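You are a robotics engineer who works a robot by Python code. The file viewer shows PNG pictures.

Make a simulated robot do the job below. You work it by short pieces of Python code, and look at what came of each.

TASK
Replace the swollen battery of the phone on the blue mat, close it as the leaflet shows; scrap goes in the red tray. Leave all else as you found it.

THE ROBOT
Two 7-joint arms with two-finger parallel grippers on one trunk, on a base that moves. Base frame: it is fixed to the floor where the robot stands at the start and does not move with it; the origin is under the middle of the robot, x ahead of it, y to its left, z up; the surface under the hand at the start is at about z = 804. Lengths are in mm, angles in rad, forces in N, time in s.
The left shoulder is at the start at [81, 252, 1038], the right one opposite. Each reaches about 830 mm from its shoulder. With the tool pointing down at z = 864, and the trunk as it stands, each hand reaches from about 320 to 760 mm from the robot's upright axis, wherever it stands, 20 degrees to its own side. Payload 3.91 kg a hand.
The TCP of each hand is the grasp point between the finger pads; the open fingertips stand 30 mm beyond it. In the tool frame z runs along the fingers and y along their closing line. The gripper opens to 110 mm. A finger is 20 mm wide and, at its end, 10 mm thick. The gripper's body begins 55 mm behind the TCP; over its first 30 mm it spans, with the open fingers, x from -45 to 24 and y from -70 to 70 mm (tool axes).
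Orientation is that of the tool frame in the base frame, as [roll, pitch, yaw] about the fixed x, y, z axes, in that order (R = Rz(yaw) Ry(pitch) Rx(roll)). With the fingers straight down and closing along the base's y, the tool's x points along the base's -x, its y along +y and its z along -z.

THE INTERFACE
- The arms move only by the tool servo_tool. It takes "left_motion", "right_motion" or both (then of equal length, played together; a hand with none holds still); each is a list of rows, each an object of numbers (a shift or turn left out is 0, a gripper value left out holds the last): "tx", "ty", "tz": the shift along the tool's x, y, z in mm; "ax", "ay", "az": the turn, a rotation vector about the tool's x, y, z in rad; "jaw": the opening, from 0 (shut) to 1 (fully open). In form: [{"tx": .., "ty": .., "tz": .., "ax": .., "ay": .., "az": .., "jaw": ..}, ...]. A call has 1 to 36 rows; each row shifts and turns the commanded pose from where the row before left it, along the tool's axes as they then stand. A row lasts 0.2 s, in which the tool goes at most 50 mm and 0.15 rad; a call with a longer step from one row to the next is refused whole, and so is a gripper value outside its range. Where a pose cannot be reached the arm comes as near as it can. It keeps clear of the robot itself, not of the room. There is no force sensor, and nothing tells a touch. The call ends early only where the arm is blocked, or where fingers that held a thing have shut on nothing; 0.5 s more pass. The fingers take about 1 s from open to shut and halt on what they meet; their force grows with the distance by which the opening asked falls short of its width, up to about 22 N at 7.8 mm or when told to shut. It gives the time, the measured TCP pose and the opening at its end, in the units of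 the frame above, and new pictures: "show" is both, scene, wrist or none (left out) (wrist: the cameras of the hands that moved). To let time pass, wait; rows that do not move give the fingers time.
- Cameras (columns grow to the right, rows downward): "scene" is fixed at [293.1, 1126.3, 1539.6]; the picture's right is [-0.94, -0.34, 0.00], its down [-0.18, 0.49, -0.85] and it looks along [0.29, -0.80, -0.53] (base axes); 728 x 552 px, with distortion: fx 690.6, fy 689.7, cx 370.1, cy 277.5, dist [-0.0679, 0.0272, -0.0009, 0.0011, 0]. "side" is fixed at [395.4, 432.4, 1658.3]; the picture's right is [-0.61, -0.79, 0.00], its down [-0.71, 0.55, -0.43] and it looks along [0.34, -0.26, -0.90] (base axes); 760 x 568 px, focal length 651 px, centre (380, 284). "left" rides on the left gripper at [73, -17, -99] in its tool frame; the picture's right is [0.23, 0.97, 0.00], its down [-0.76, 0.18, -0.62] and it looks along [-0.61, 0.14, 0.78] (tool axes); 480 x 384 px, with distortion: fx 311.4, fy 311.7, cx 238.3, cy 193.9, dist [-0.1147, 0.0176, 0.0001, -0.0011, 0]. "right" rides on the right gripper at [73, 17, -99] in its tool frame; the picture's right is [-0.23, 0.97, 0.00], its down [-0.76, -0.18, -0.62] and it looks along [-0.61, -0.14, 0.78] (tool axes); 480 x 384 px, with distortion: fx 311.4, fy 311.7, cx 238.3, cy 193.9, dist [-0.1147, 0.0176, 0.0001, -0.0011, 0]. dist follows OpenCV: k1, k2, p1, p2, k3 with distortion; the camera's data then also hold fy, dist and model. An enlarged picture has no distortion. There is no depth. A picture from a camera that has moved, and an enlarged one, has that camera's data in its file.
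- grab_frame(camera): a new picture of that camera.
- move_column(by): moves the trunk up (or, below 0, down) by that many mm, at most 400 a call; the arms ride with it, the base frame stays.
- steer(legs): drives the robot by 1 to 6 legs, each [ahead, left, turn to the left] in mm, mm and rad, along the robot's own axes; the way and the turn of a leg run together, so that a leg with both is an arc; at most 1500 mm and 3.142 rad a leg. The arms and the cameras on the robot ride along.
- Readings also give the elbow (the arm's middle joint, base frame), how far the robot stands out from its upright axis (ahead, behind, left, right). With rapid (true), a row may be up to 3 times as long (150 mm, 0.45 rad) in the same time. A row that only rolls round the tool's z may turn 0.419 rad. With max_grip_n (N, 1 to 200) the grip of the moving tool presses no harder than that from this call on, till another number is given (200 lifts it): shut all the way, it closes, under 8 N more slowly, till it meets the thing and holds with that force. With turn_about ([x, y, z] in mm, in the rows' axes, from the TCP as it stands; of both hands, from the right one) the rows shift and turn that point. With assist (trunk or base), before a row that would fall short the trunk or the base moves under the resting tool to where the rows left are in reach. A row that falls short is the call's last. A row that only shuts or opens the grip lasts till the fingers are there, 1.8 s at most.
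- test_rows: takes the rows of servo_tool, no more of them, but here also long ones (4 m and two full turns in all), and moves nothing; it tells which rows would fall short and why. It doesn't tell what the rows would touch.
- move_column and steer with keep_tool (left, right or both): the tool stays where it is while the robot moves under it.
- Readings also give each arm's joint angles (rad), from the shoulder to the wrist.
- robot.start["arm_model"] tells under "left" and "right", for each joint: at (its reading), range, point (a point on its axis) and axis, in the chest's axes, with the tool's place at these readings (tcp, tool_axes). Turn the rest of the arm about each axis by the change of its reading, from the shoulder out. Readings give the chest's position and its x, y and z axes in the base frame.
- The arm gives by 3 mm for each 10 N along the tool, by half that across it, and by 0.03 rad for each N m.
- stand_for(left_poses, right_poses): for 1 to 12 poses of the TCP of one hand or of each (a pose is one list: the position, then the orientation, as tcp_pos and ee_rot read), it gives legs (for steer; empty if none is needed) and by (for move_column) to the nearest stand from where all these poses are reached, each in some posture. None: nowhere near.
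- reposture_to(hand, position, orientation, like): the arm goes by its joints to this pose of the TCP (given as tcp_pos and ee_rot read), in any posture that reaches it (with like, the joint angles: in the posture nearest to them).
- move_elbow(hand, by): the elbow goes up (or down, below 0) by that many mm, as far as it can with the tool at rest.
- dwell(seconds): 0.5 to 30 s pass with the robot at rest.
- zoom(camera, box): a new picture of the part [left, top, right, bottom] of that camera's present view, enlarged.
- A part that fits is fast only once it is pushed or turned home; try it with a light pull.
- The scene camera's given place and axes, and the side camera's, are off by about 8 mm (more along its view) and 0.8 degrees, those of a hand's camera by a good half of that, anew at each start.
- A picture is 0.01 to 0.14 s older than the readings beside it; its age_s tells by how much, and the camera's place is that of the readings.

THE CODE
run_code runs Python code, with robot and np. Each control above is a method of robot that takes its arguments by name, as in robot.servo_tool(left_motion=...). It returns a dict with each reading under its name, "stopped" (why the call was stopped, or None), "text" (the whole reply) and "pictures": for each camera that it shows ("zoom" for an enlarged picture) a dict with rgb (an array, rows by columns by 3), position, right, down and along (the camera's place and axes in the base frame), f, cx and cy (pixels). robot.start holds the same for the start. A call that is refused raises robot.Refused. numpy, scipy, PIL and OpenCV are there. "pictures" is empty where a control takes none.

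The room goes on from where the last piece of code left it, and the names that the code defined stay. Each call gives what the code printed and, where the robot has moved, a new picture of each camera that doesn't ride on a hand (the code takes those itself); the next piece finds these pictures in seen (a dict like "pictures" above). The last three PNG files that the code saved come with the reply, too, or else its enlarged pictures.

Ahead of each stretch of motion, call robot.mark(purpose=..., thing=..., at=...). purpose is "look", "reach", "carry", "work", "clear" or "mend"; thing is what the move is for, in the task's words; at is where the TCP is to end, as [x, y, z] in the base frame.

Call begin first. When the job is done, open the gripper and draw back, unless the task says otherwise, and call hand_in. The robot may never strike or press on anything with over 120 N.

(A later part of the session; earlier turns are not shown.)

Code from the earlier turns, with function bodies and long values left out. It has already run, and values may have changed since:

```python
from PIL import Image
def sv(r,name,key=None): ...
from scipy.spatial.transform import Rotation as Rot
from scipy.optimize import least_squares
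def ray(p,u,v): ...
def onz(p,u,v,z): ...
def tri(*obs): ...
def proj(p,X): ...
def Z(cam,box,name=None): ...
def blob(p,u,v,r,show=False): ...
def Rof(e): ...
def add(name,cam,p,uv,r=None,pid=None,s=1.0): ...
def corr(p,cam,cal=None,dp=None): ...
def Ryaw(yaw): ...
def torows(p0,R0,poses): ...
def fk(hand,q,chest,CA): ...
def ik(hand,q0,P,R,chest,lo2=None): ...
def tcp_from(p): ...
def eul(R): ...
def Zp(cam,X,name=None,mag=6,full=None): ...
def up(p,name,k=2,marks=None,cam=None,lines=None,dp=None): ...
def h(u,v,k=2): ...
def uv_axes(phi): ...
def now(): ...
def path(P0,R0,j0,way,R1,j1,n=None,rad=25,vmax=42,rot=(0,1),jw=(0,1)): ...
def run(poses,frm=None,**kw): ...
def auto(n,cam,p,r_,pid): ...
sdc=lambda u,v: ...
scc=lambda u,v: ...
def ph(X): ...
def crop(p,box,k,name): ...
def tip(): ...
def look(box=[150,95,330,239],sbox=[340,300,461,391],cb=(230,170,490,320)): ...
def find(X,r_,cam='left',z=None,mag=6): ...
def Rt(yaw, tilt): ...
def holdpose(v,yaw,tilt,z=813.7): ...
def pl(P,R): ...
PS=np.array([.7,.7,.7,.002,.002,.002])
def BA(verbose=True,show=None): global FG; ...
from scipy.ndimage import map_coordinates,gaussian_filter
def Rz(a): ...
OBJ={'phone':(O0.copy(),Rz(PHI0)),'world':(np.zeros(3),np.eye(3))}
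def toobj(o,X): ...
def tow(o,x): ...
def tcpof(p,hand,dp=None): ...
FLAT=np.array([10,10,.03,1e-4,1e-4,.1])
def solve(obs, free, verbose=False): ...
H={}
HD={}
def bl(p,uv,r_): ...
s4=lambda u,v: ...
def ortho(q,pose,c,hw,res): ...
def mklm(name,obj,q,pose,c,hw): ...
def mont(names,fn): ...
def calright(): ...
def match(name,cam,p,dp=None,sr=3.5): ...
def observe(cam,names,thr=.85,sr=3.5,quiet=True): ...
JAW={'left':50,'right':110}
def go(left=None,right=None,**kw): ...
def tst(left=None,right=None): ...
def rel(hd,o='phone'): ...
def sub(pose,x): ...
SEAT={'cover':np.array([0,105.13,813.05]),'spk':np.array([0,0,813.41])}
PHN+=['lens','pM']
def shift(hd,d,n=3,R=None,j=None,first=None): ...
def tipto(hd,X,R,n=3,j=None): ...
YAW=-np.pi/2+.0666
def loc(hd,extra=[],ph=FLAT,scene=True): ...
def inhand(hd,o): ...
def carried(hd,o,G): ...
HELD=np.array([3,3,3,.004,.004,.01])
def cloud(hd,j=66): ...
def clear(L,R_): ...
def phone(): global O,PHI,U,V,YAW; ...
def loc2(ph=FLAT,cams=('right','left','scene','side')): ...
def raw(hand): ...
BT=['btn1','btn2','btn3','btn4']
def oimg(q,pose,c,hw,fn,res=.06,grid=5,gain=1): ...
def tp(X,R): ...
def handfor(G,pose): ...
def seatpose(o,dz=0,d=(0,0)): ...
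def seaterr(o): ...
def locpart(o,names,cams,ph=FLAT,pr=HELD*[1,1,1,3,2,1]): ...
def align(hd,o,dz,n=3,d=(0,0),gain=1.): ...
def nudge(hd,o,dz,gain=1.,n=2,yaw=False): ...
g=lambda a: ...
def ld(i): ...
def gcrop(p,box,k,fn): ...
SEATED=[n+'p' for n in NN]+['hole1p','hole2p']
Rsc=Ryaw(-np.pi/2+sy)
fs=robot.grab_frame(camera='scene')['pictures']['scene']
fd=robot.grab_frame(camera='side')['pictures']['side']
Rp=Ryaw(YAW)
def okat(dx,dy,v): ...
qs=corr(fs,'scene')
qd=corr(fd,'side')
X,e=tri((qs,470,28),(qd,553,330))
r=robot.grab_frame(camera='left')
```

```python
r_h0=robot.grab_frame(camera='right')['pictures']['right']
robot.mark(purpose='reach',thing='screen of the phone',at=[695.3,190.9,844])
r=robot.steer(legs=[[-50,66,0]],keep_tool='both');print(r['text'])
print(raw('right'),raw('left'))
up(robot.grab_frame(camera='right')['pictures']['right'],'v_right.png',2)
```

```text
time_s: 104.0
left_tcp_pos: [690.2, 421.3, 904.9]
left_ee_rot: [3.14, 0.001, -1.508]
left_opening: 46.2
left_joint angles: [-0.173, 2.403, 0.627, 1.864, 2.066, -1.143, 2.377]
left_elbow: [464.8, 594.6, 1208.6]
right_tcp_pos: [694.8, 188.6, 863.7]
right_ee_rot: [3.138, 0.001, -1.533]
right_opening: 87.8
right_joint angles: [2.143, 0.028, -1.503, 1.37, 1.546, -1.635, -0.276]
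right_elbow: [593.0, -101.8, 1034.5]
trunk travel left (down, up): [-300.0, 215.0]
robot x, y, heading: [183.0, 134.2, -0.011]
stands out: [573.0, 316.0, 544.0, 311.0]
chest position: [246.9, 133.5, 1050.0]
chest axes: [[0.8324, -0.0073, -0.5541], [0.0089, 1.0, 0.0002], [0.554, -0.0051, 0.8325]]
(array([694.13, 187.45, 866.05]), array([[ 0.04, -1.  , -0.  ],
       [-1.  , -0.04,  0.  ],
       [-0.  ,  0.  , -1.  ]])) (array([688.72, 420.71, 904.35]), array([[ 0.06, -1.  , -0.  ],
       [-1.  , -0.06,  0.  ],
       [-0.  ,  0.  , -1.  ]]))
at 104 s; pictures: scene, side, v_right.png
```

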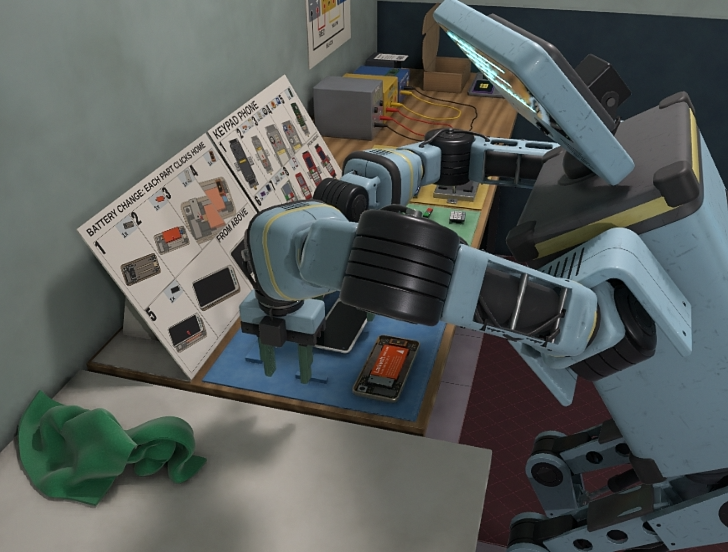

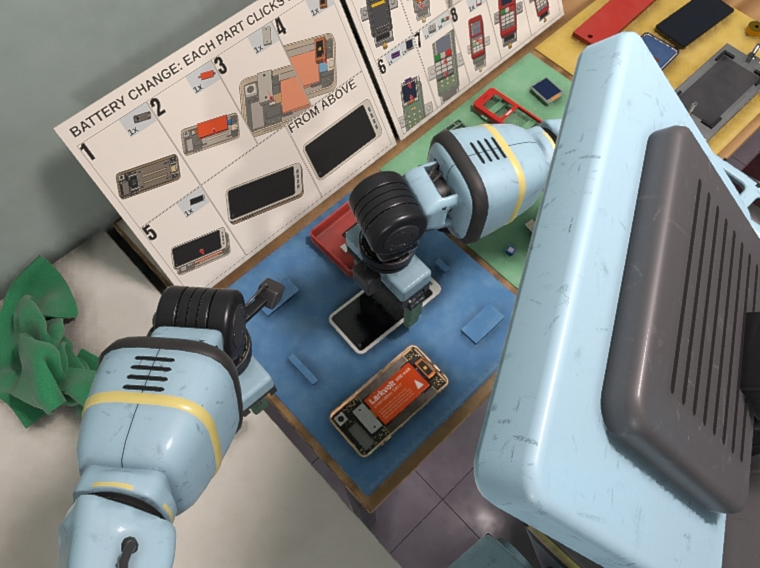

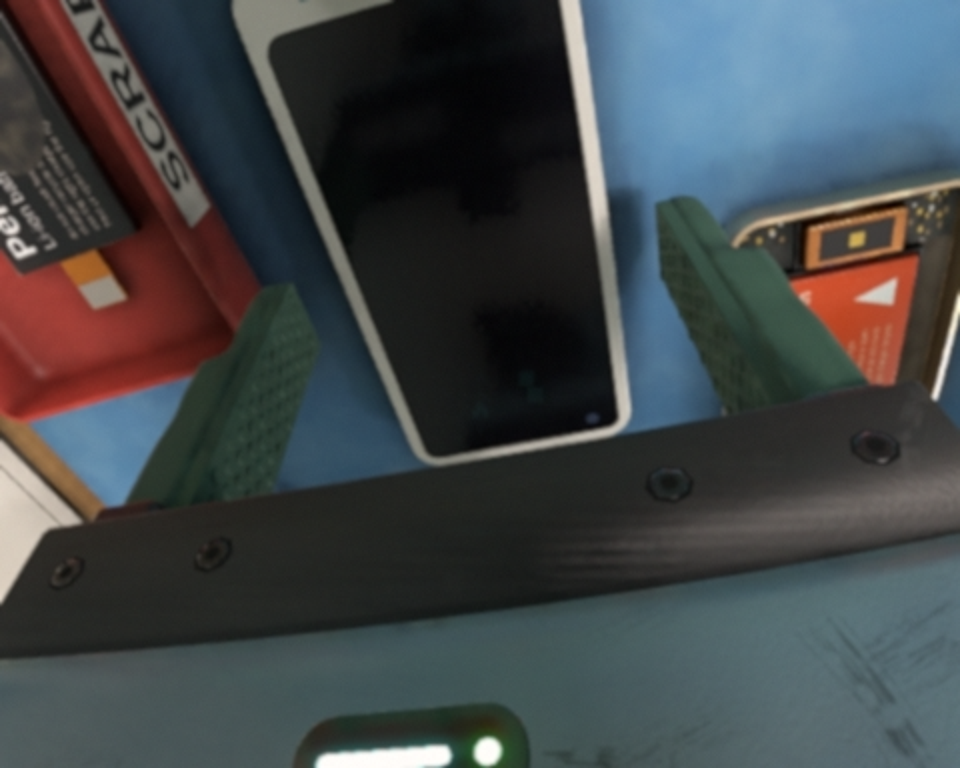

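```python
def prof(q,pose,c,n,L=2.0,w=1.5):
    s=np.arange(-L,L+.001,.05);t=np.array([-n[1],n[0],0]);ws=np.linspace(-w,w,9)
    X=tow(pose,(np.array(c)+s[:,None,None]*np.array(n)+ws[None,:,None]*t).reshape(-1,3));uv=proj(q,X);Hh,W,_=q['rgb'].shape
    if not((uv>=1)&(uv<[W-2,Hh-2])).all() or ((X-q['position'])@q['along']<20).any(): return None
    g=np.stack([map_coordinates(q['rgb'][...,k].astype(np.float32),[uv[:,1],uv[:,0]],order=1).reshape(len(s),-1).mean(1) for k in range(3)],-1)
    return s,g
from scipy.ndimage import gaussian_filter1d
def edge1(q,pose,c,n,sgn=1,L=2.0,ch=0):
    r=prof(q,pose,c,n,L)
    if r is None: return None
    s,g=r;d=sgn*gaussian_filter1d(g[:,ch],3,order=1);i=d.argmax()
    if i<10 or i>len(s)-11: return None
    a,b=max(i-20,0),min(i+20,len(s)-1);lo,hi=g[a],g[b];m=(lo[ch]+hi[ch])/2
    k=[k for k in range(a,b) if sgn*(g[k,ch]-m)<=0<sgn*(g[k+1,ch]-m)]
    if not k: return None
    k=min(k,key=lambda x:abs(x-i));return s[k]+.05*(m-g[k,ch])/(g[k+1,ch]-g[k,ch]),lo,hi
def survey(q,pose,name):
    out={}
    for nm,cs,n,sg in [('in+u',[(34,v,0) for v in range(-52,66,8)],(1,0,0),1),('in-u',[(-34,v,0) for v in range(-52,66,8)],(-1,0,0),1),('in+v',[(u,74.7,0) for u in range(-18,25,6)],(0,1,0),1),('in-v',[(u,-63.8,0) for u in range(-24,25,6)],(0,-1,0),1),
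                       ('out+u',[(38,v,0) for v in range(-60,66,8)],(1,0,0),-1),('out-u',[(-38,v,0) for v in range(-60,66,8)],(-1,0,0),-1),('out+v',[(u,78.7,0) for u in range(-24,25,6)],(0,1,0),-1),('out-v',[(u,-78.7,0) for u in range(-24,25,6)],(0,-1,0),-1)]:
        e=[edge1(q,pose,c,n,sg) for c in cs];e=[x[0] for x in e if x and sg*(x[2][0]-x[1][0])>50]
        if e: out[nm]='%.2f(%d,%.2f)'%(np.median(e)+abs(np.dot(cs[0],n)),len(e),np.std(e))
    print(name,out)
for nm,cam in [('sd_sc','side'),('sd_bl','side'),('sd_bt','side'),('sc_bl','scene'),('sc_bt','scene')]:
    survey(corr(globals()[nm],cam),OBJ['screen'],nm)
d1=Zp('side',tow('screen',[0,30,0]),'a.png');survey(corr(d1,'side'),OBJ['screen'],'now side')
d2=Zp('scene',tow('screen',[0,30,0]),'b.png');survey(corr(d2,'scene'),OBJ['screen'],'now scene')
SP=['sp1p','sp2p','sp3p','sp4p','spkp']
obs=sum([observe(c,PHN+SEATED+SP+['dot']) for c in('scene','side','right')],[]);solve(obs,{'phone':FLAT});phone();rel('right','screen')
pf=Z('right',[60,0,360,240],'c.png');survey(corr(pf,'right',dp=HD['right']),OBJ['screen'],'right')
```

```text
sd_sc {'in+u': '33.79(15,0.03)', 'in-u': '33.65(15,0.03)', 'in+v': '74.55(8,0.03)', 'in-v': '63.77(9,0.04)', 'out+u': '37.74(16,0.01)', 'out-u': '38.15(16,0.07)', 'out+v': '79.00(9,0.07)', 'out-v': '78.77(9,0.02)'}
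sd_bl {'in+u': '33.83(13,0.02)', 'in-u': '33.70(5,0.01)', 'in+v': '74.64(8,0.03)', 'out+u': '37.68(13,0.01)', 'out-u': '38.15(5,0.04)', 'out+v': '78.97(9,0.06)'}
sd_bt {'in-u': '33.80(5,0.01)', 'in-v': '63.83(8,0.04)', 'out-u': '38.25(7,0.03)', 'out-v': '78.71(9,0.02)'}
sc_bl {'in+u': '33.78(8,0.02)', 'in+v': '74.91(8,0.02)', 'out+u': '37.38(7,0.01)', 'out+v': '79.13(9,0.03)'}
sc_bt {'in+u': '33.87(15,0.02)', 'in-u': '33.82(15,0.02)', 'in+v': '74.83(8,0.02)', 'in-v': '63.87(9,0.02)', 'out+u': '37.48(16,0.02)', 'out-u': '38.79(16,0.17)', 'out+v': '79.05(9,0.02)', 'out-v': '78.40(9,0.02)'}
now side {'in+u': '33.94(7,0.01)', 'in-u': '33.77(11,0.04)', 'in+v': '74.70(8,0.03)', 'out+u': '37.72(7,0.01)', 'out-u': '38.41(9,0.11)', 'out+v': '79.10(9,0.05)'}
now scene {'in+u': '33.89(7,0.02)', 'in-u': '33.79(11,0.02)', 'in+v': '74.79(8,0.04)', 'out+u': '37.52(8,0.16)', 'out-u': '38.72(11,0.59)', 'out+v': '79.11(6,0.02)'}
scene pA:0.89 pB:0.89 pA2:0.90 pB2:0.83 pA3:0.65 sB:0.94 sB2:0.85 sA:0.95 sA2:0.88 lens:0.99 pM:0.92 n1p:0.99 n2p:0.95 n3p:0.98 n4p:0.92 n5p:0.98 hole1p:0.99 hole2p:0.99 sp1p:0.93 sp2p:0.97 sp3p:0.97 sp4p:0.92 spkp:0.98 dot:0.99
side pA:0.94 pB:0.97 pA2:0.94 pB2:0.97 pA3:0.84 sB:0.92 sB2:0.89 sA:0.95 sA2:0.90 lens:0.99 pM:0.96 n1p:1.00 n2p:0.97 n3p:0.99 n4p:0.95 n5p:0.99 hole1p:0.99 hole2p:0.99 sp1p:0.96 sp2p:0.99 sp3p:0.98 sp4p:0.95 spkp:0.98 dot:0.96
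right pB:0.28 pB2:0.36 pA3:0.01 sB:0.61 sB2:0.15 sA:0.96 sA2:0.81 pM:0.07 n1p:0.99 n2p:0.35 n3p:0.13 n4p:0.11 hole1p:0.21 sp1p:0.99 sp2p:0.99 sp3p:0.97 sp4p:0.96 spkp:0.99 dot:0.99
solve n 52 rms 0.55 {'right': array([-1.83,  0.35,  0.43,  0.74,  0.7 , -1.17])} []
phone [586.42 208.23  -0.  ] 0.05638921499416013
right tip in screen [-1.63 -2.35 19.84] rot mrad [ 1.16  5.07 -2.14]
right {'in+u': '33.61(15,0.03)', 'in-u': '33.67(15,0.03)', 'in+v': '74.30(8,0.03)', 'in-v': '63.52(4,0.01)', 'out+u': '37.66(16,0.02)', 'out-u': '37.86(15,0.06)', 'out+v': '78.44(9,0.14)'}
at 104 s; pictures: a.png, b.png, c.png
```

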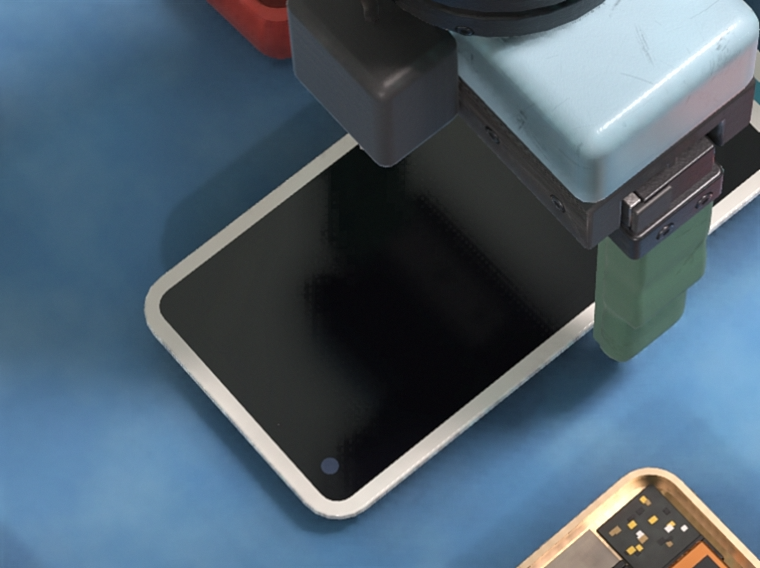

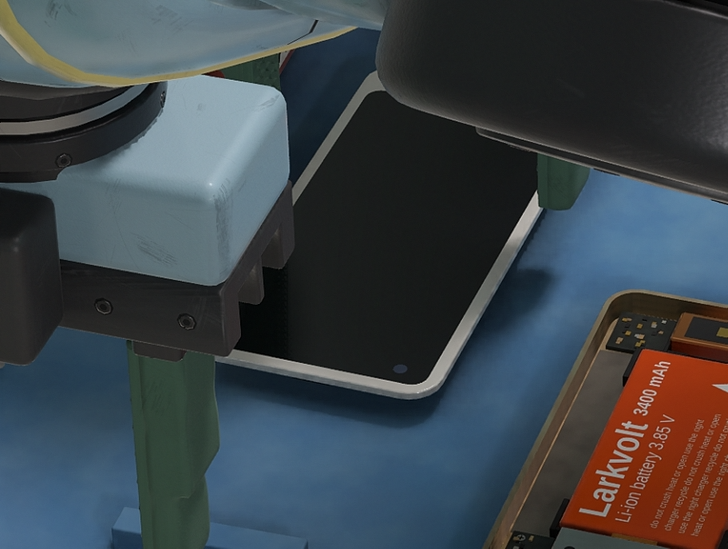

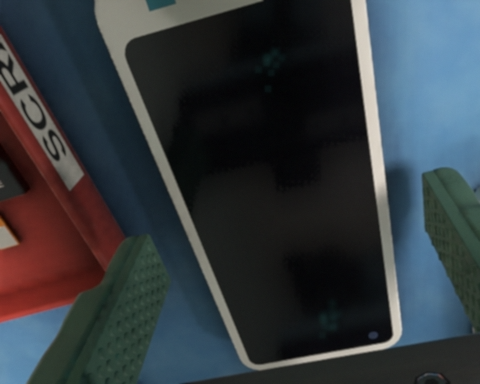

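```python
EDG=[((33.9,v,0),(1,0,0)) for v in range(-54,68,10)]+[((-33.8,v,0),(-1,0,0)) for v in range(-54,68,10)]+[((u,74.75,0),(0,1,0)) for u in range(-18,26,6)]+[((u,-63.85,0),(0,-1,0)) for u in range(-24,25,8)]
EB={'scene':0,'side':0,'right':.1,'left':.05}
def obsedges(cam,L=3.,obj='screen'):
    full=robot.grab_frame(camera=cam)['pictures'][cam];Hh,W,_=full['rgb'].shape;pics=[];out=[];dp=HD.get(cam)
    for c,n in EDG:
        c=np.array(c,float);n=np.array(n,float);X=tow(obj,c);qf=corr(full,cam,dp=dp)
        if (X-qf['position'])@qf['along']<20: continue
        u,v=proj(qf,X)[0]
        if not(4<u<W-4 and 4<v<Hh-4): continue
        for p in pics:
            if prof(corr(p,cam,dp=dp),obj,c,n,L) is not None: break
        else: p=Zp(cam,X,full=full,mag=6 if cam in('scene','side') else 3.5);pics.append(p)
        q=corr(p,cam,dp=dp);e=edge1(q,obj,c,n,1,L)
        if e is None: continue
        s,lo,hi=e
        if hi[0]-lo[0]<35 or lo.max()>85 or abs(hi[1]-hi[0])>.22*hi[1] or hi[2]<.7*hi[0]: continue
        x=c+n*(s+EB[cam]);t=np.array([-n[1],n[0],0]);uv=proj(q,tow(obj,[x,x+t,x+n]));tt=uv[1]-uv[0];nn=np.array([-tt[1],tt[0]])/np.linalg.norm(tt)
        out.append((obj,c,cam,p,uv[0,0],uv[0,1],.5 if cam in('scene','side') else 1.,'e%d,%d'%(c[0],c[1]),nn))
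    print(cam,'edges',len(out));return out
def solve(obs,free,verbose=False):
    hands=sorted({o[2] for o in obs}&{'left','right'});objs=list(free)
    ctr={k:tow(k,np.mean([o[1] for o in obs if o[0]==k] or [np.zeros(3)],0)) for k in objs}
    def un(x):
        dp={hd:x[6*i:6*i+6] for i,hd in enumerate(hands)};ob=dict(OBJ)
        for i,k in enumerate(objs):
            y=x[6*(i+len(hands)):][:6];Q=Rot.from_rotvec(y[3:]).as_matrix();P,R=OBJ[k];ob[k]=(ctr[k]+y[:3]+Q@(P-ctr[k]),Q@R)
        return dp,ob
    sig=np.concatenate([PS*1.2]*len(hands)+[free[k] for k in objs])
    def f(x):
        dp,ob=un(x);C={};rs=[]
        for o in obs:
            if id(o[3]) not in C: C[id(o[3])]=corr(o[3],o[2],dp=dp.get(o[2]))
            r=(proj(C[id(o[3])],tow(ob[o[0]],o[1]))[0]-o[4:6])/o[6]
            rs.append(r if len(o)<9 else np.array([r@o[8],0]))
        return np.r_[np.concatenate(rs),x/sig]
    s=least_squares(f,np.zeros(len(sig)),x_scale=sig);s=least_squares(f,s.x,x_scale=sig,loss='soft_l1',f_scale=2);s=least_squares(f,s.x,x_scale=sig,loss='cauchy',f_scale=2)
    dp,ob=un(s.x);OBJ.update(ob);res=s.fun[:2*len(obs)].reshape(-1,2)
    print('solve n',len(obs),'med %.2f'%np.median(np.linalg.norm(res,axis=1)),{k:np.r_[v[:3],v[3:]*1000] for k,v in dp.items()},[(o[7],o[2],r.round(1)) for o,r in zip(obs,res) if verbose or abs(r).max()>3])
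    for hd in hands:
        p=[o[3] for o in obs if o[2]==hd][0];H[hd]=tcpof(p,hd,dp[hd]);HD[hd]=dp[hd]
    return dp
C3=('scene','side','right')
oe=sum([obsedges(c) for c in C3],[])
solve(obs+oe,{'phone':FLAT,'screen':HELD});phone();print(OBJ['screen'][0],Rot.from_matrix(OBJ['screen'][1]).as_rotvec()*1000);rel('right','screen')
Rsc=Ryaw(-np.pi/2+Rot.from_matrix(OBJ['screen'][1]).as_rotvec()[2])
ps=tipto('right',tow('screen',[0,0,-1.4]),Rsc,4,j=88)
if tst(right=ps):
    robot.mark(purpose='reach',thing='screen of the phone',at=ps[-1][0].tolist())
    go(right=ps)
    obs=sum([observe(c,PHN+SEATED+SP+['dot'])+obsedges(c) for c in C3],[]);solve(obs,{'phone':FLAT,'screen':HELD});print(OBJ['screen'][0]);rel('right','screen')
    Zp('side',tow('screen',[-38,10,0]),'a.png');Zp('scene',tow('screen',[-20,0,0]),'b.png');up(robot.grab_frame(camera='right')['pictures']['right'],'v_right.png',2)
```

```text
scene edges 24
side edges 25
right edges 35
solve n 136 med 0.23 {'right': array([-1.74,  0.13,  0.49,  0.91,  1.34, -2.23])} []
phone [586.42 208.23  -0.  ] 0.05639706226063826
[695.3  190.83 815.33] [-1.25 -0.18 38.12]
right tip in screen [-1.55 -2.53 19.96] rot mrad [ 2.6   5.86 -1.85]
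4 every row is in reach
t 105.2 stopped None
right P [694.52 190.89 844.81] err [-0.78  0.06  0.88] mrad [-0.5   4.11  0.86] jaw 87.8 q [2.11, 0.021, -1.52, 1.358, 1.517, -1.609, -0.281]
scene pA:0.91 pB:0.88 pA2:0.90 pB2:0.84 pA3:0.65 sB:0.94 sB2:0.85 sA:0.94 sA2:0.88 lens:0.99 pM:0.92 n1p:0.99 n2p:0.95 n3p:0.98 n4p:0.93 n5p:0.98 hole1p:0.99 hole2p:0.99 sp1p:0.93 sp2p:0.97 sp3p:0.97 sp4p:0.92 spkp:0.98 dot:0.99
scene edges 23
side pA:0.94 pB:0.97 pA2:0.94 pB2:0.97 pA3:0.84 sB:0.92 sB2:0.89 sA:0.95 sA2:0.90 lens:0.99 pM:0.96 n1p:0.99 n2p:0.97 n3p:0.99 n4p:0.96 n5p:0.99 hole1p:0.99 hole2p:0.99 sp1p:0.96 sp2p:0.99 sp3p:0.98 sp4p:0.95 spkp:0.98 dot:0.95
side edges 24
right pA2:0.22 pB2:-0.03 pA3:0.22 sB:0.47 sB2:0.76 n1p:0.99 n2p:0.51 n4p:-0.02 hole1p:0.22 sp1p:0.98 sp2p:0.99 sp3p:0.97 sp4p:0.95 spkp:0.99 dot:0.40
right edges 25
solve n 122 med 0.24 {'right': array([-1.22, -0.4 ,  1.45,  0.13,  2.39, -1.91])} [('e33,-54', 'side', array([-4.,  0.]))]
[695.31 190.83 815.28]
right tip in screen [-0.69  0.26 -0.35] rot mrad [ 0.55  7.09 -1.31]
at 105 s; pictures: scene, side, a.png, b.png, v_right.png
```

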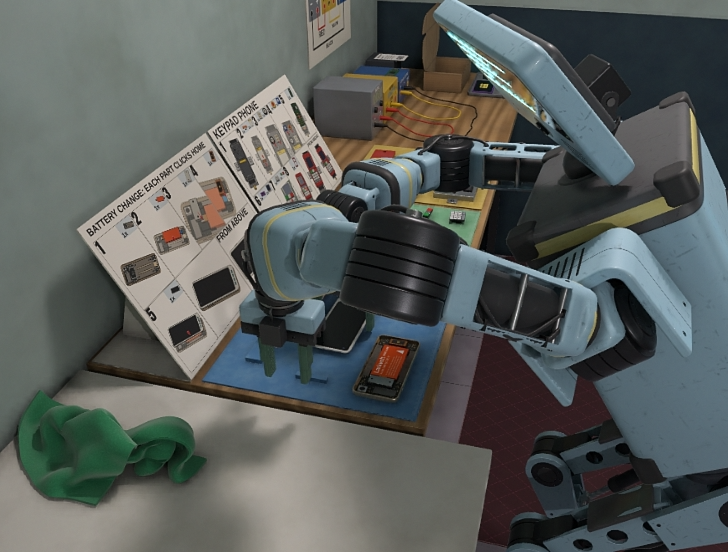

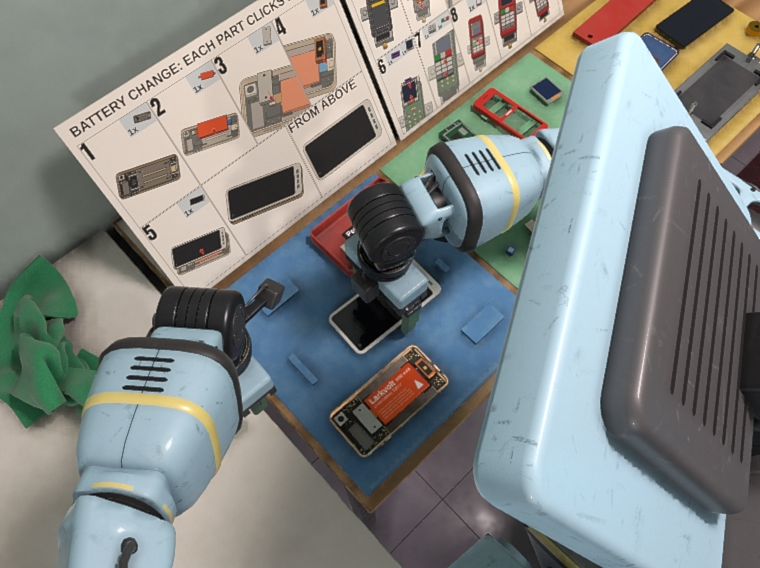

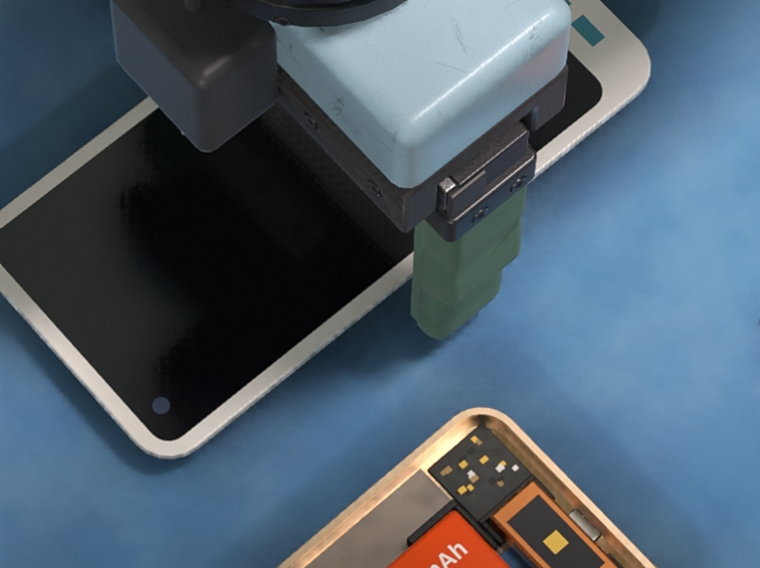

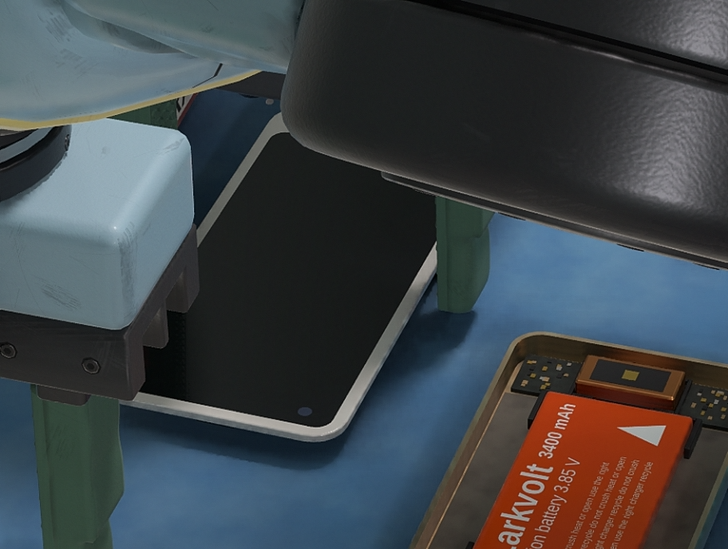

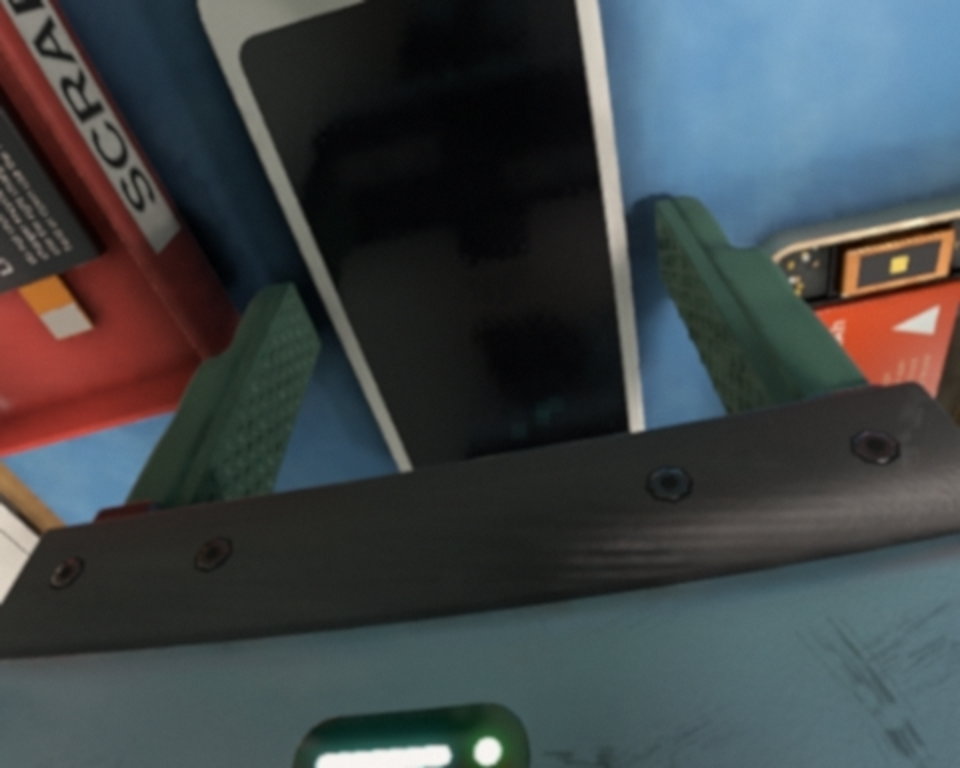

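```python
ps=shift('right',[.4,0,-1.7],n=2,j=80)
robot.mark(purpose='reach',thing='screen of the phone',at=ps[-1][0].tolist())
go(right=ps)
import io,contextlib
def look(cams=C3,names=None,ph=FLAT,pr=HELD):
    b=io.StringIO()
    with contextlib.redirect_stdout(b): obs=sum([observe(c,(PHN+SEATED+SP if names is None else names)+['dot']+BT,thr=.88)+obsedges(c) for c in cams],[])
    print({c:(sum(o[2]==c and o[0]=='phone' for o in obs),sum(o[2]==c and o[0]=='screen' for o in obs)) for c in cams})
    fr={'screen':pr}
    if ph is not None: fr['phone']=ph
    solve(obs,fr);phone();print('screen',OBJ['screen'][0],Rot.from_matrix(OBJ['screen'][1]).as_rotvec()*1000);rel('right','screen');return obs
obs=look()
Zp('scene',tow('screen',[-20,0,0]),'b.png');up(robot.grab_frame(camera='right')['pictures']['right'],'v_right.png',2)
```

```text
t 106.1 stopped None
right P [697.31 191.21 842.25] err [ 2.1   0.13 -0.99] mrad [ 1.27 -5.23  0.48] jaw 80.0 q [2.107, 0.021, -1.524, 1.358, 1.51, -1.604, -0.283]
{'scene': (19, 23), 'side': (22, 27), 'right': (0, 25)}
solve n 116 med 0.21 {'right': array([-3.14, -0.8 ,  1.43,  0.15,  0.61, -0.87])} []
phone [586.42 208.22  -0.  ] 0.05636595102565438
screen [695.35 190.82 815.17] [ 0.49 -0.36 38.75]
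right tip in screen [ 0.36  0.21 -2.79] rot mrad [ 0.64  2.22 -2.07]
at 106 s; pictures: scene, side, b.png, v_right.png
```

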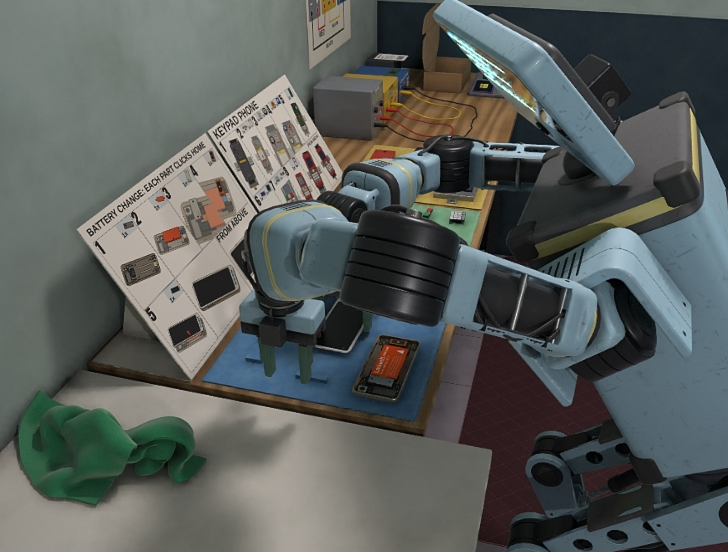

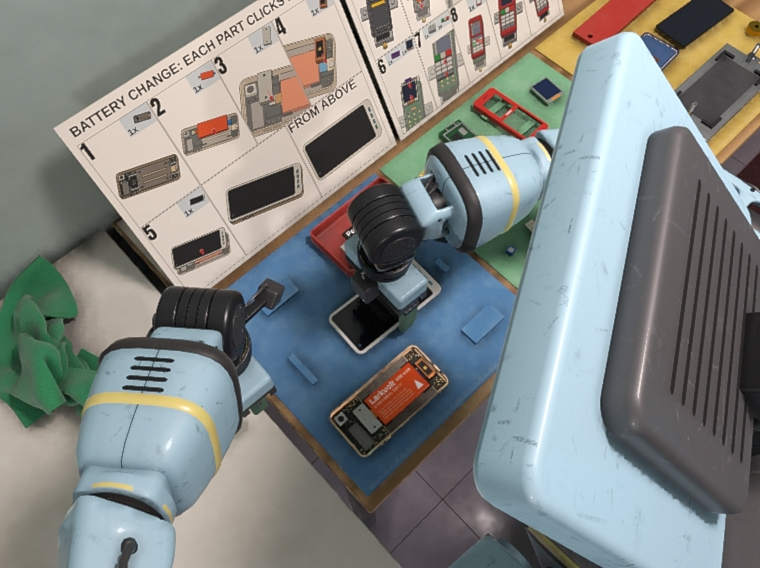

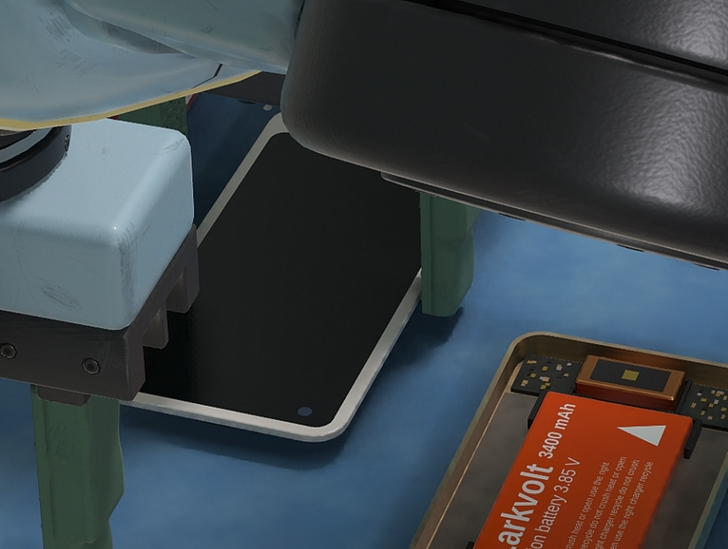

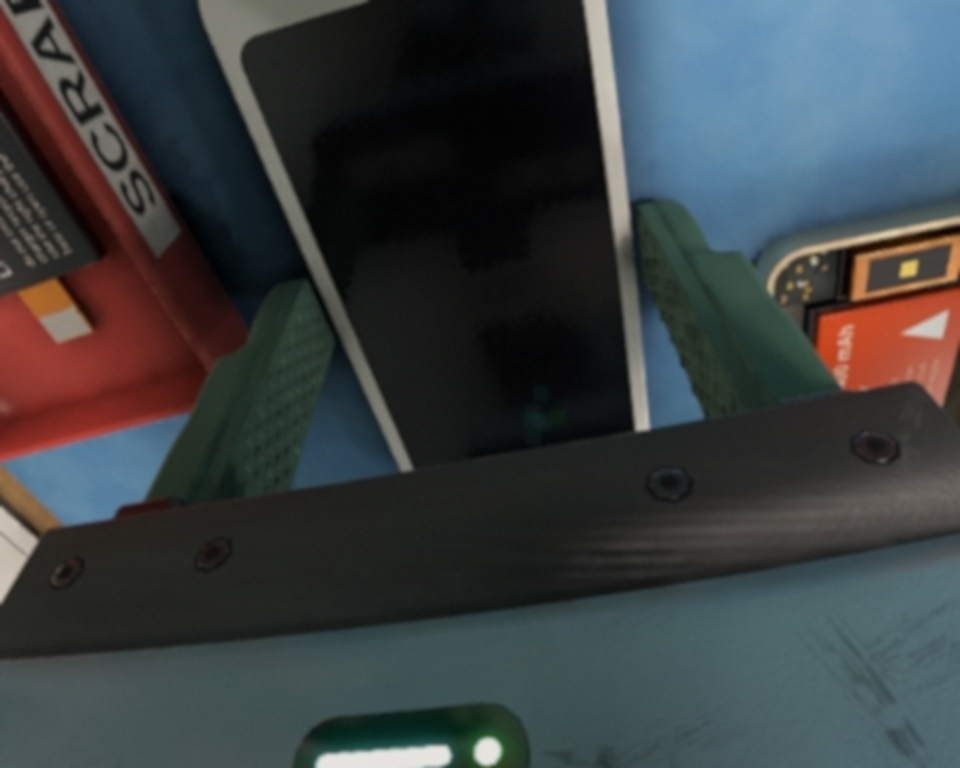

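```python
o2=observe('right',['n1p']+SP,sr=6)
solve(obs+o2,{'phone':FLAT,'screen':HELD}) if False else None
oe=obsedges('right');ob=[o for o in obs if o[2]!='right']+oe+o2
solve(ob,{'phone':FLAT,'screen':HELD});print(OBJ['screen'][0]);rel('right','screen')
def vplane(obj,v): # pose whose xy plane is the vertical plane at v: x=-u, y=-z
    P,R=OBJ[obj];return (P+R@[0,v,0],R@np.array([[-1,0,0],[0,0,-1],[0,-1,0]]).T)
p=Zp('scene',tow('screen',[-38,40,0]),mag=7)
oimg(corr(p,'scene'),vplane('screen',10.2),[43,-2,0],(14,10),'a.png',res=.035,gain=1.6)
oimg(corr(p,'scene'),vplane('screen',78.75),[15,1,0],(16,10),'b.png',res=.035,gain=1.6)
p=Zp('scene',tow('phone',[0,144,810]),mag=7)
oimg(corr(p,'scene'),vplane('phone',144.5),[0,-810,0],(42,12),'c.png',res=.06,gain=1.6);
```

```text
right n1p:0.99 sp1p:0.98 sp2p:0.99 spkp:0.99
right edges 25
solve n 120 med 0.25 {'right': array([-3.04, -0.74,  1.63, -0.21,  1.83, -0.97])} []
[695.31 190.83 815.26]
right tip in screen [ 0.36  0.21 -2.72] rot mrad [ 1.    3.14 -1.91]
at 106 s; pictures: a.png, b.png, c.png
```

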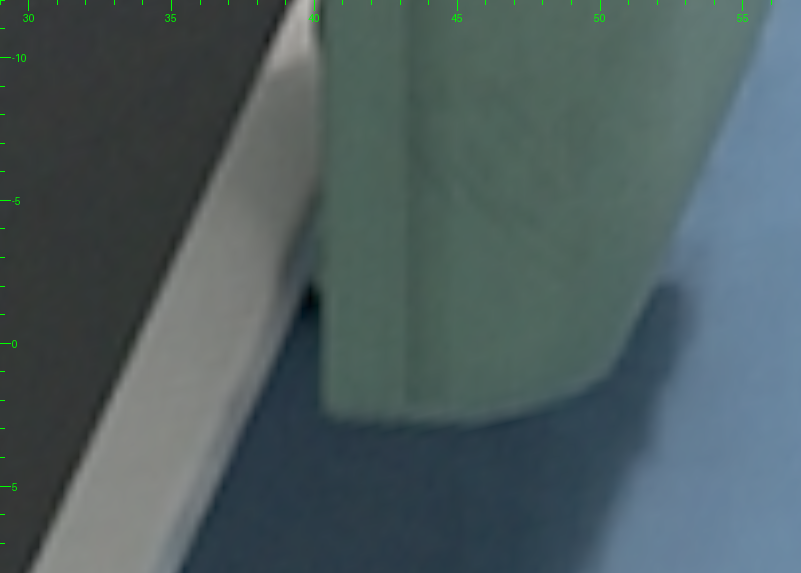

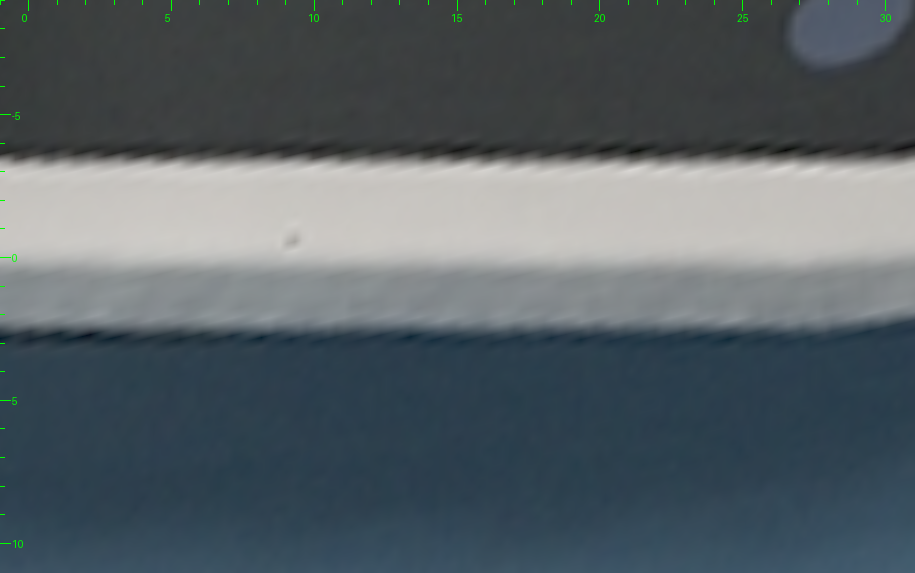

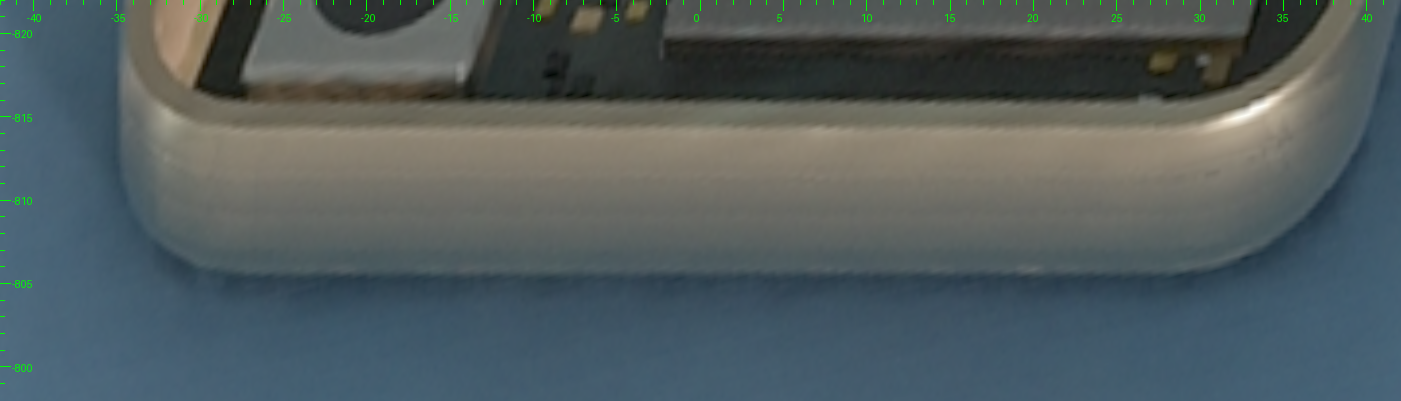

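```python
ps=shift('right',[0,0,1.0],n=1)
robot.mark(purpose='reach',thing='screen of the phone',at=ps[-1][0].tolist())
go(right=ps)
obs=look()
p=Zp('scene',tow('screen',[-38,40,0]),mag=7)
oimg(corr(p,'scene'),vplane('screen',10.2),[43,-2,0],(14,10),'a.png',res=.035,gain=1.6);
```

```text
t 106.6 stopped None
right P [696.34 191.41 843.6 ] err [0.59 0.38 0.06] mrad [-0.82 -3.64  1.54] jaw 80.0 q [2.107, 0.021, -1.522, 1.358, 1.511, -1.606, -0.283]
{'scene': (19, 23), 'side': (22, 26), 'right': (6, 25)}
solve n 121 med 0.29 {'right': array([-2.01, -0.84,  1.19,  0.06,  2.72, -1.25])} []
phone [586.43 208.21  -0.  ] 0.05644316672556958
screen [695.31 190.85 815.31] [-0.66 -0.3  38.55]
right tip in screen [ 0.39  0.3  -1.85] rot mrad [ 0.68  2.46 -1.68]
at 107 s; pictures: scene, side, a.png
```

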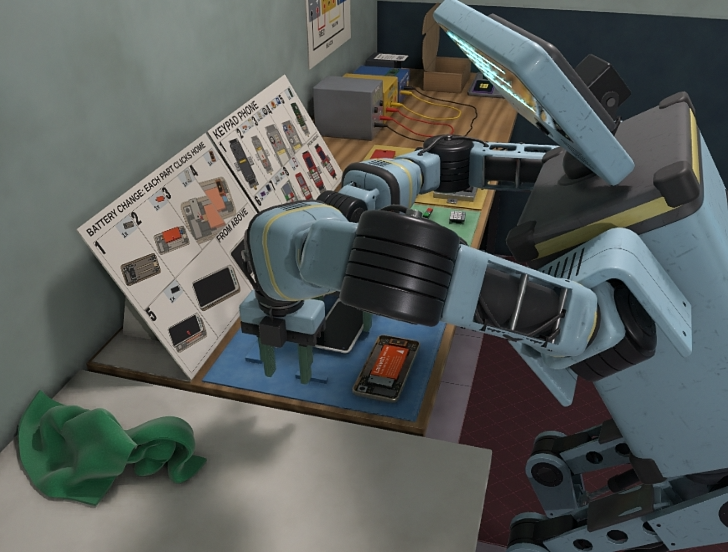

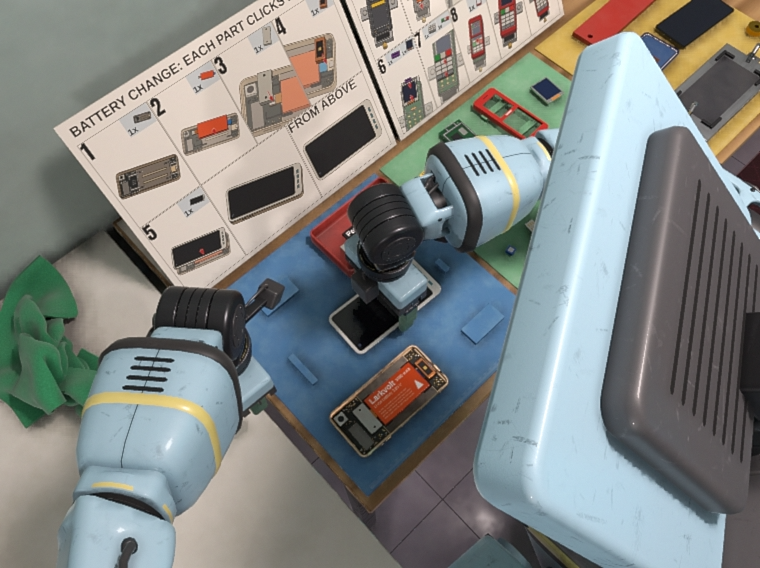

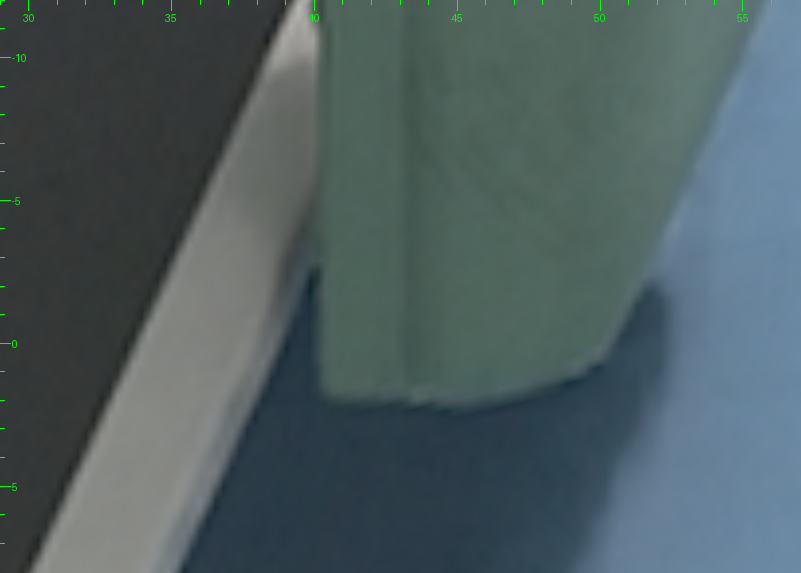

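```python
robot.mark(purpose='reach',thing='screen of the phone',at=H['right'][0].tolist())
r=robot.servo_tool(right_motion=[{'jaw':0}],max_grip_n=14);print(r['time_s'],r['stopped'],r['right_opening']);JAW['right']=r['right_opening']
obs=look()
p=Zp('scene',tow('screen',[-38,40,0]),mag=7)
oimg(corr(p,'scene'),vplane('screen',10.2),[43,-2,0],(14,10),'a.png',res=.035,gain=1.6);up(robot.grab_frame(camera='right')['pictures']['right'],'v_right.png',2)
```

```text
107.2 None 75.4
{'scene': (19, 22), 'side': (22, 27), 'right': (6, 25)}
solve n 121 med 0.28 {'right': array([-2.1 , -0.86,  1.25,  0.1 ,  2.8 , -1.41])} []
phone [586.43 208.21  -0.  ] 0.056433086382367076
screen [695.57 190.81 815.41] [-0.67 -3.34 37.95]
right tip in screen [ 0.06  0.32 -1.91] rot mrad [ 0.71  6.06 -1.16]
at 107 s; pictures: scene, side, a.png, v_right.png
```

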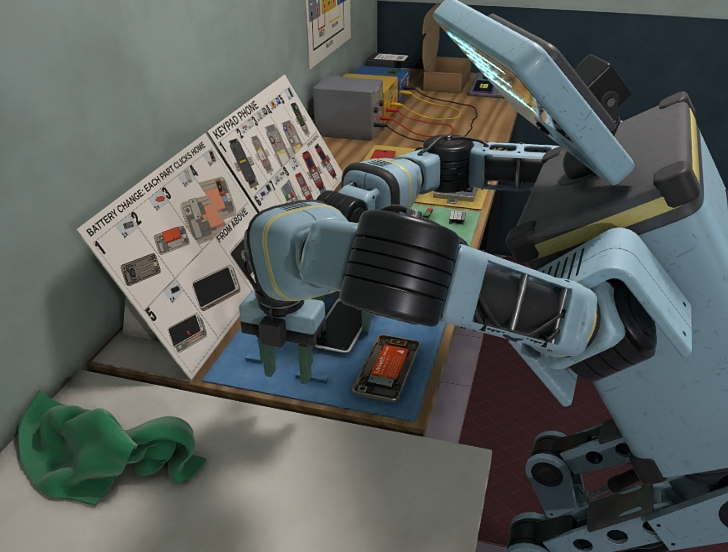

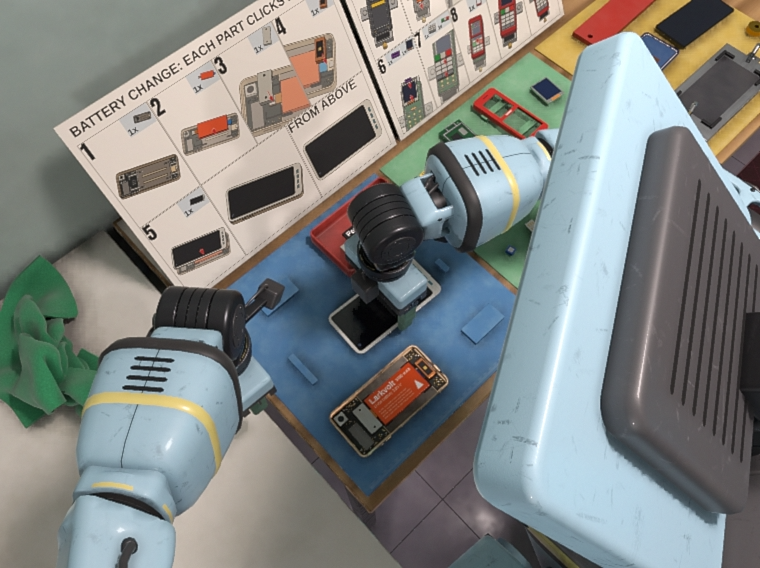

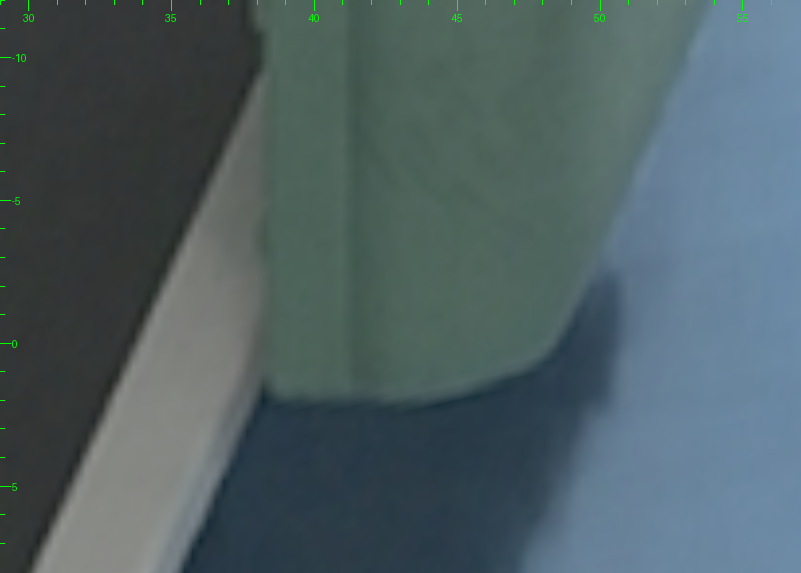

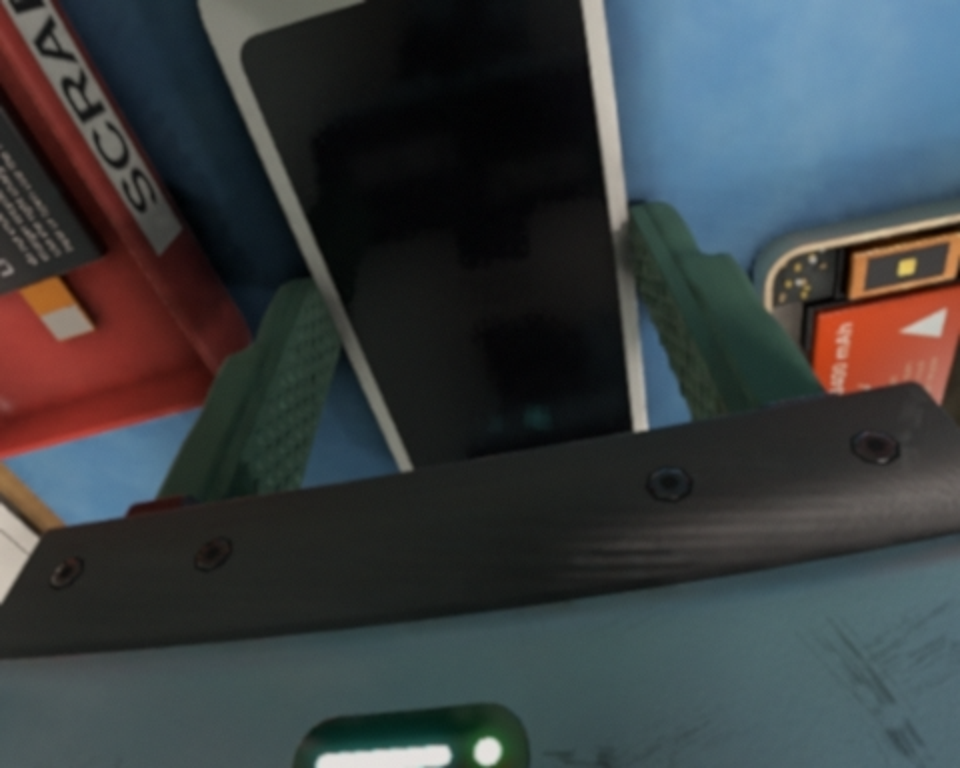

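```python
G_sc=inhand('right','screen');PH_before=OBJ['phone']
ph_s0=Z('scene',[330,325,451,416]);ph_d0=Z('side',[315,370,442,465]);ph_d1=Z('side',[350,335,477,430]);ph_l0=Z('left',[360,0,480,96],'c.png')
def strips(pics,fn,secs,z=813.6,pose='phone'):
    rows=[]
    for c,n in secs:
        for q in pics:
            r=prof(q,pose,np.r_[c,z],np.r_[n,0],L=6,w=4)
            if r is None: continue
            s,g=r;d=np.linalg.norm(gaussian_filter1d(g,2,axis=0,order=1),axis=1)
            pk=[i for i in range(3,len(s)-3) if d[i]==d[max(0,i-8):i+9].max() and d[i]>1.6]
            print(c,'scene' if q['position'][1]>900 else 'side',[(round(float(np.dot(c,n)+s[i]),2),int(g[min(i+6,len(s)-1)].sum()-g[max(i-6,0)].sum())) for i in pk])
QQ=[corr(ph_s0,'scene'),corr(ph_d0,'side'),corr(ph_d1,'side')]
strips(QQ,None,[((0,143),(0,1)),((-20,143),(0,1)),((22,-11),(0,-1)),((-22,-11),(0,-1)),((-36.5,125),(-1,0)),((-36.5,5),(-1,0)),((-36.5,60),(-1,0)),((36.5,110),(1,0)),((36.5,60),(1,0)),((36.5,5),(1,0))])
Image.fromarray(ph_s0['rgb']).save('a.png');Image.fromarray(ph_d0['rgb']).save('b.png')
```

```text
(0, 143) scene [(137.65, -124), (141.95, 135), (143.6, 95)]
(0, 143) side [(141.25, 272), (142.45, -40), (144.35, -65), (145.2, -73)]
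(-20, 143) scene [(137.65, -120), (141.95, 136), (143.55, 103)]
(-20, 143) side [(141.25, 301), (142.45, -90), (144.4, -56), (145.2, -78)]
(22, -11) scene [(11.6, 201), (13.25, -34)]
(22, -11) side [(6.1, -44), (7.35, 60), (8.85, 40), (10.1, -36), (11.1, 313), (12.85, -290)]
(-22, -11) scene [(11.65, 147), (13.3, -28)]
(-22, -11) side [(5.65, -51), (7.3, 101), (8.85, 52), (11.1, 259), (12.85, -298)]
(-36.5, 125) scene [(30.9, -82), (32.65, 27), (33.45, -53), (35.55, 153), (37.3, -43), (39.75, -57)]
(-36.5, 125) side [(30.65, -81), (31.5, 44), (32.55, -38), (35.0, 118), (35.8, 105), (37.5, -152), (38.95, -57)]
(-36.5, 5) scene [(32.05, -24), (35.55, 178), (37.25, -59), (39.55, -35)]
(-36.5, 5) side [(35.1, 196), (35.8, 77), (37.45, -248), (38.9, -48)]
(-36.5, 60) scene [(35.6, 95), (37.3, -42), (39.7, -64)]
(-36.5, 60) side [(35.75, 123), (37.45, -119), (38.95, -55)]
(-36.5, 60) side [(35.75, 108), (37.5, -112), (38.95, -48)]
(36.5, 110) scene [(31.7, 203), (35.95, -65), (37.75, -43)]
(36.5, 110) side [(32.35, 469), (33.85, 94), (34.85, -29), (35.95, -309), (37.6, -167)]
(36.5, 60) scene [(32.55, 129), (33.1, -140), (36.1, 27), (37.75, -36)]
(36.5, 60) side [(33.45, 298), (34.8, -38), (35.85, -92), (37.6, -190)]
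(36.5, 60) side [(33.45, 276), (34.8, -36), (35.85, -89), (37.6, -167)]
(36.5, 5) scene [(31.6, 127), (33.05, -108), (36.1, 183), (37.65, -54)]
(36.5, 5) side [(32.25, 510), (34.0, -38), (35.95, -131), (37.65, -244)]
at 107 s; pictures: c.png, a.png, b.png
```

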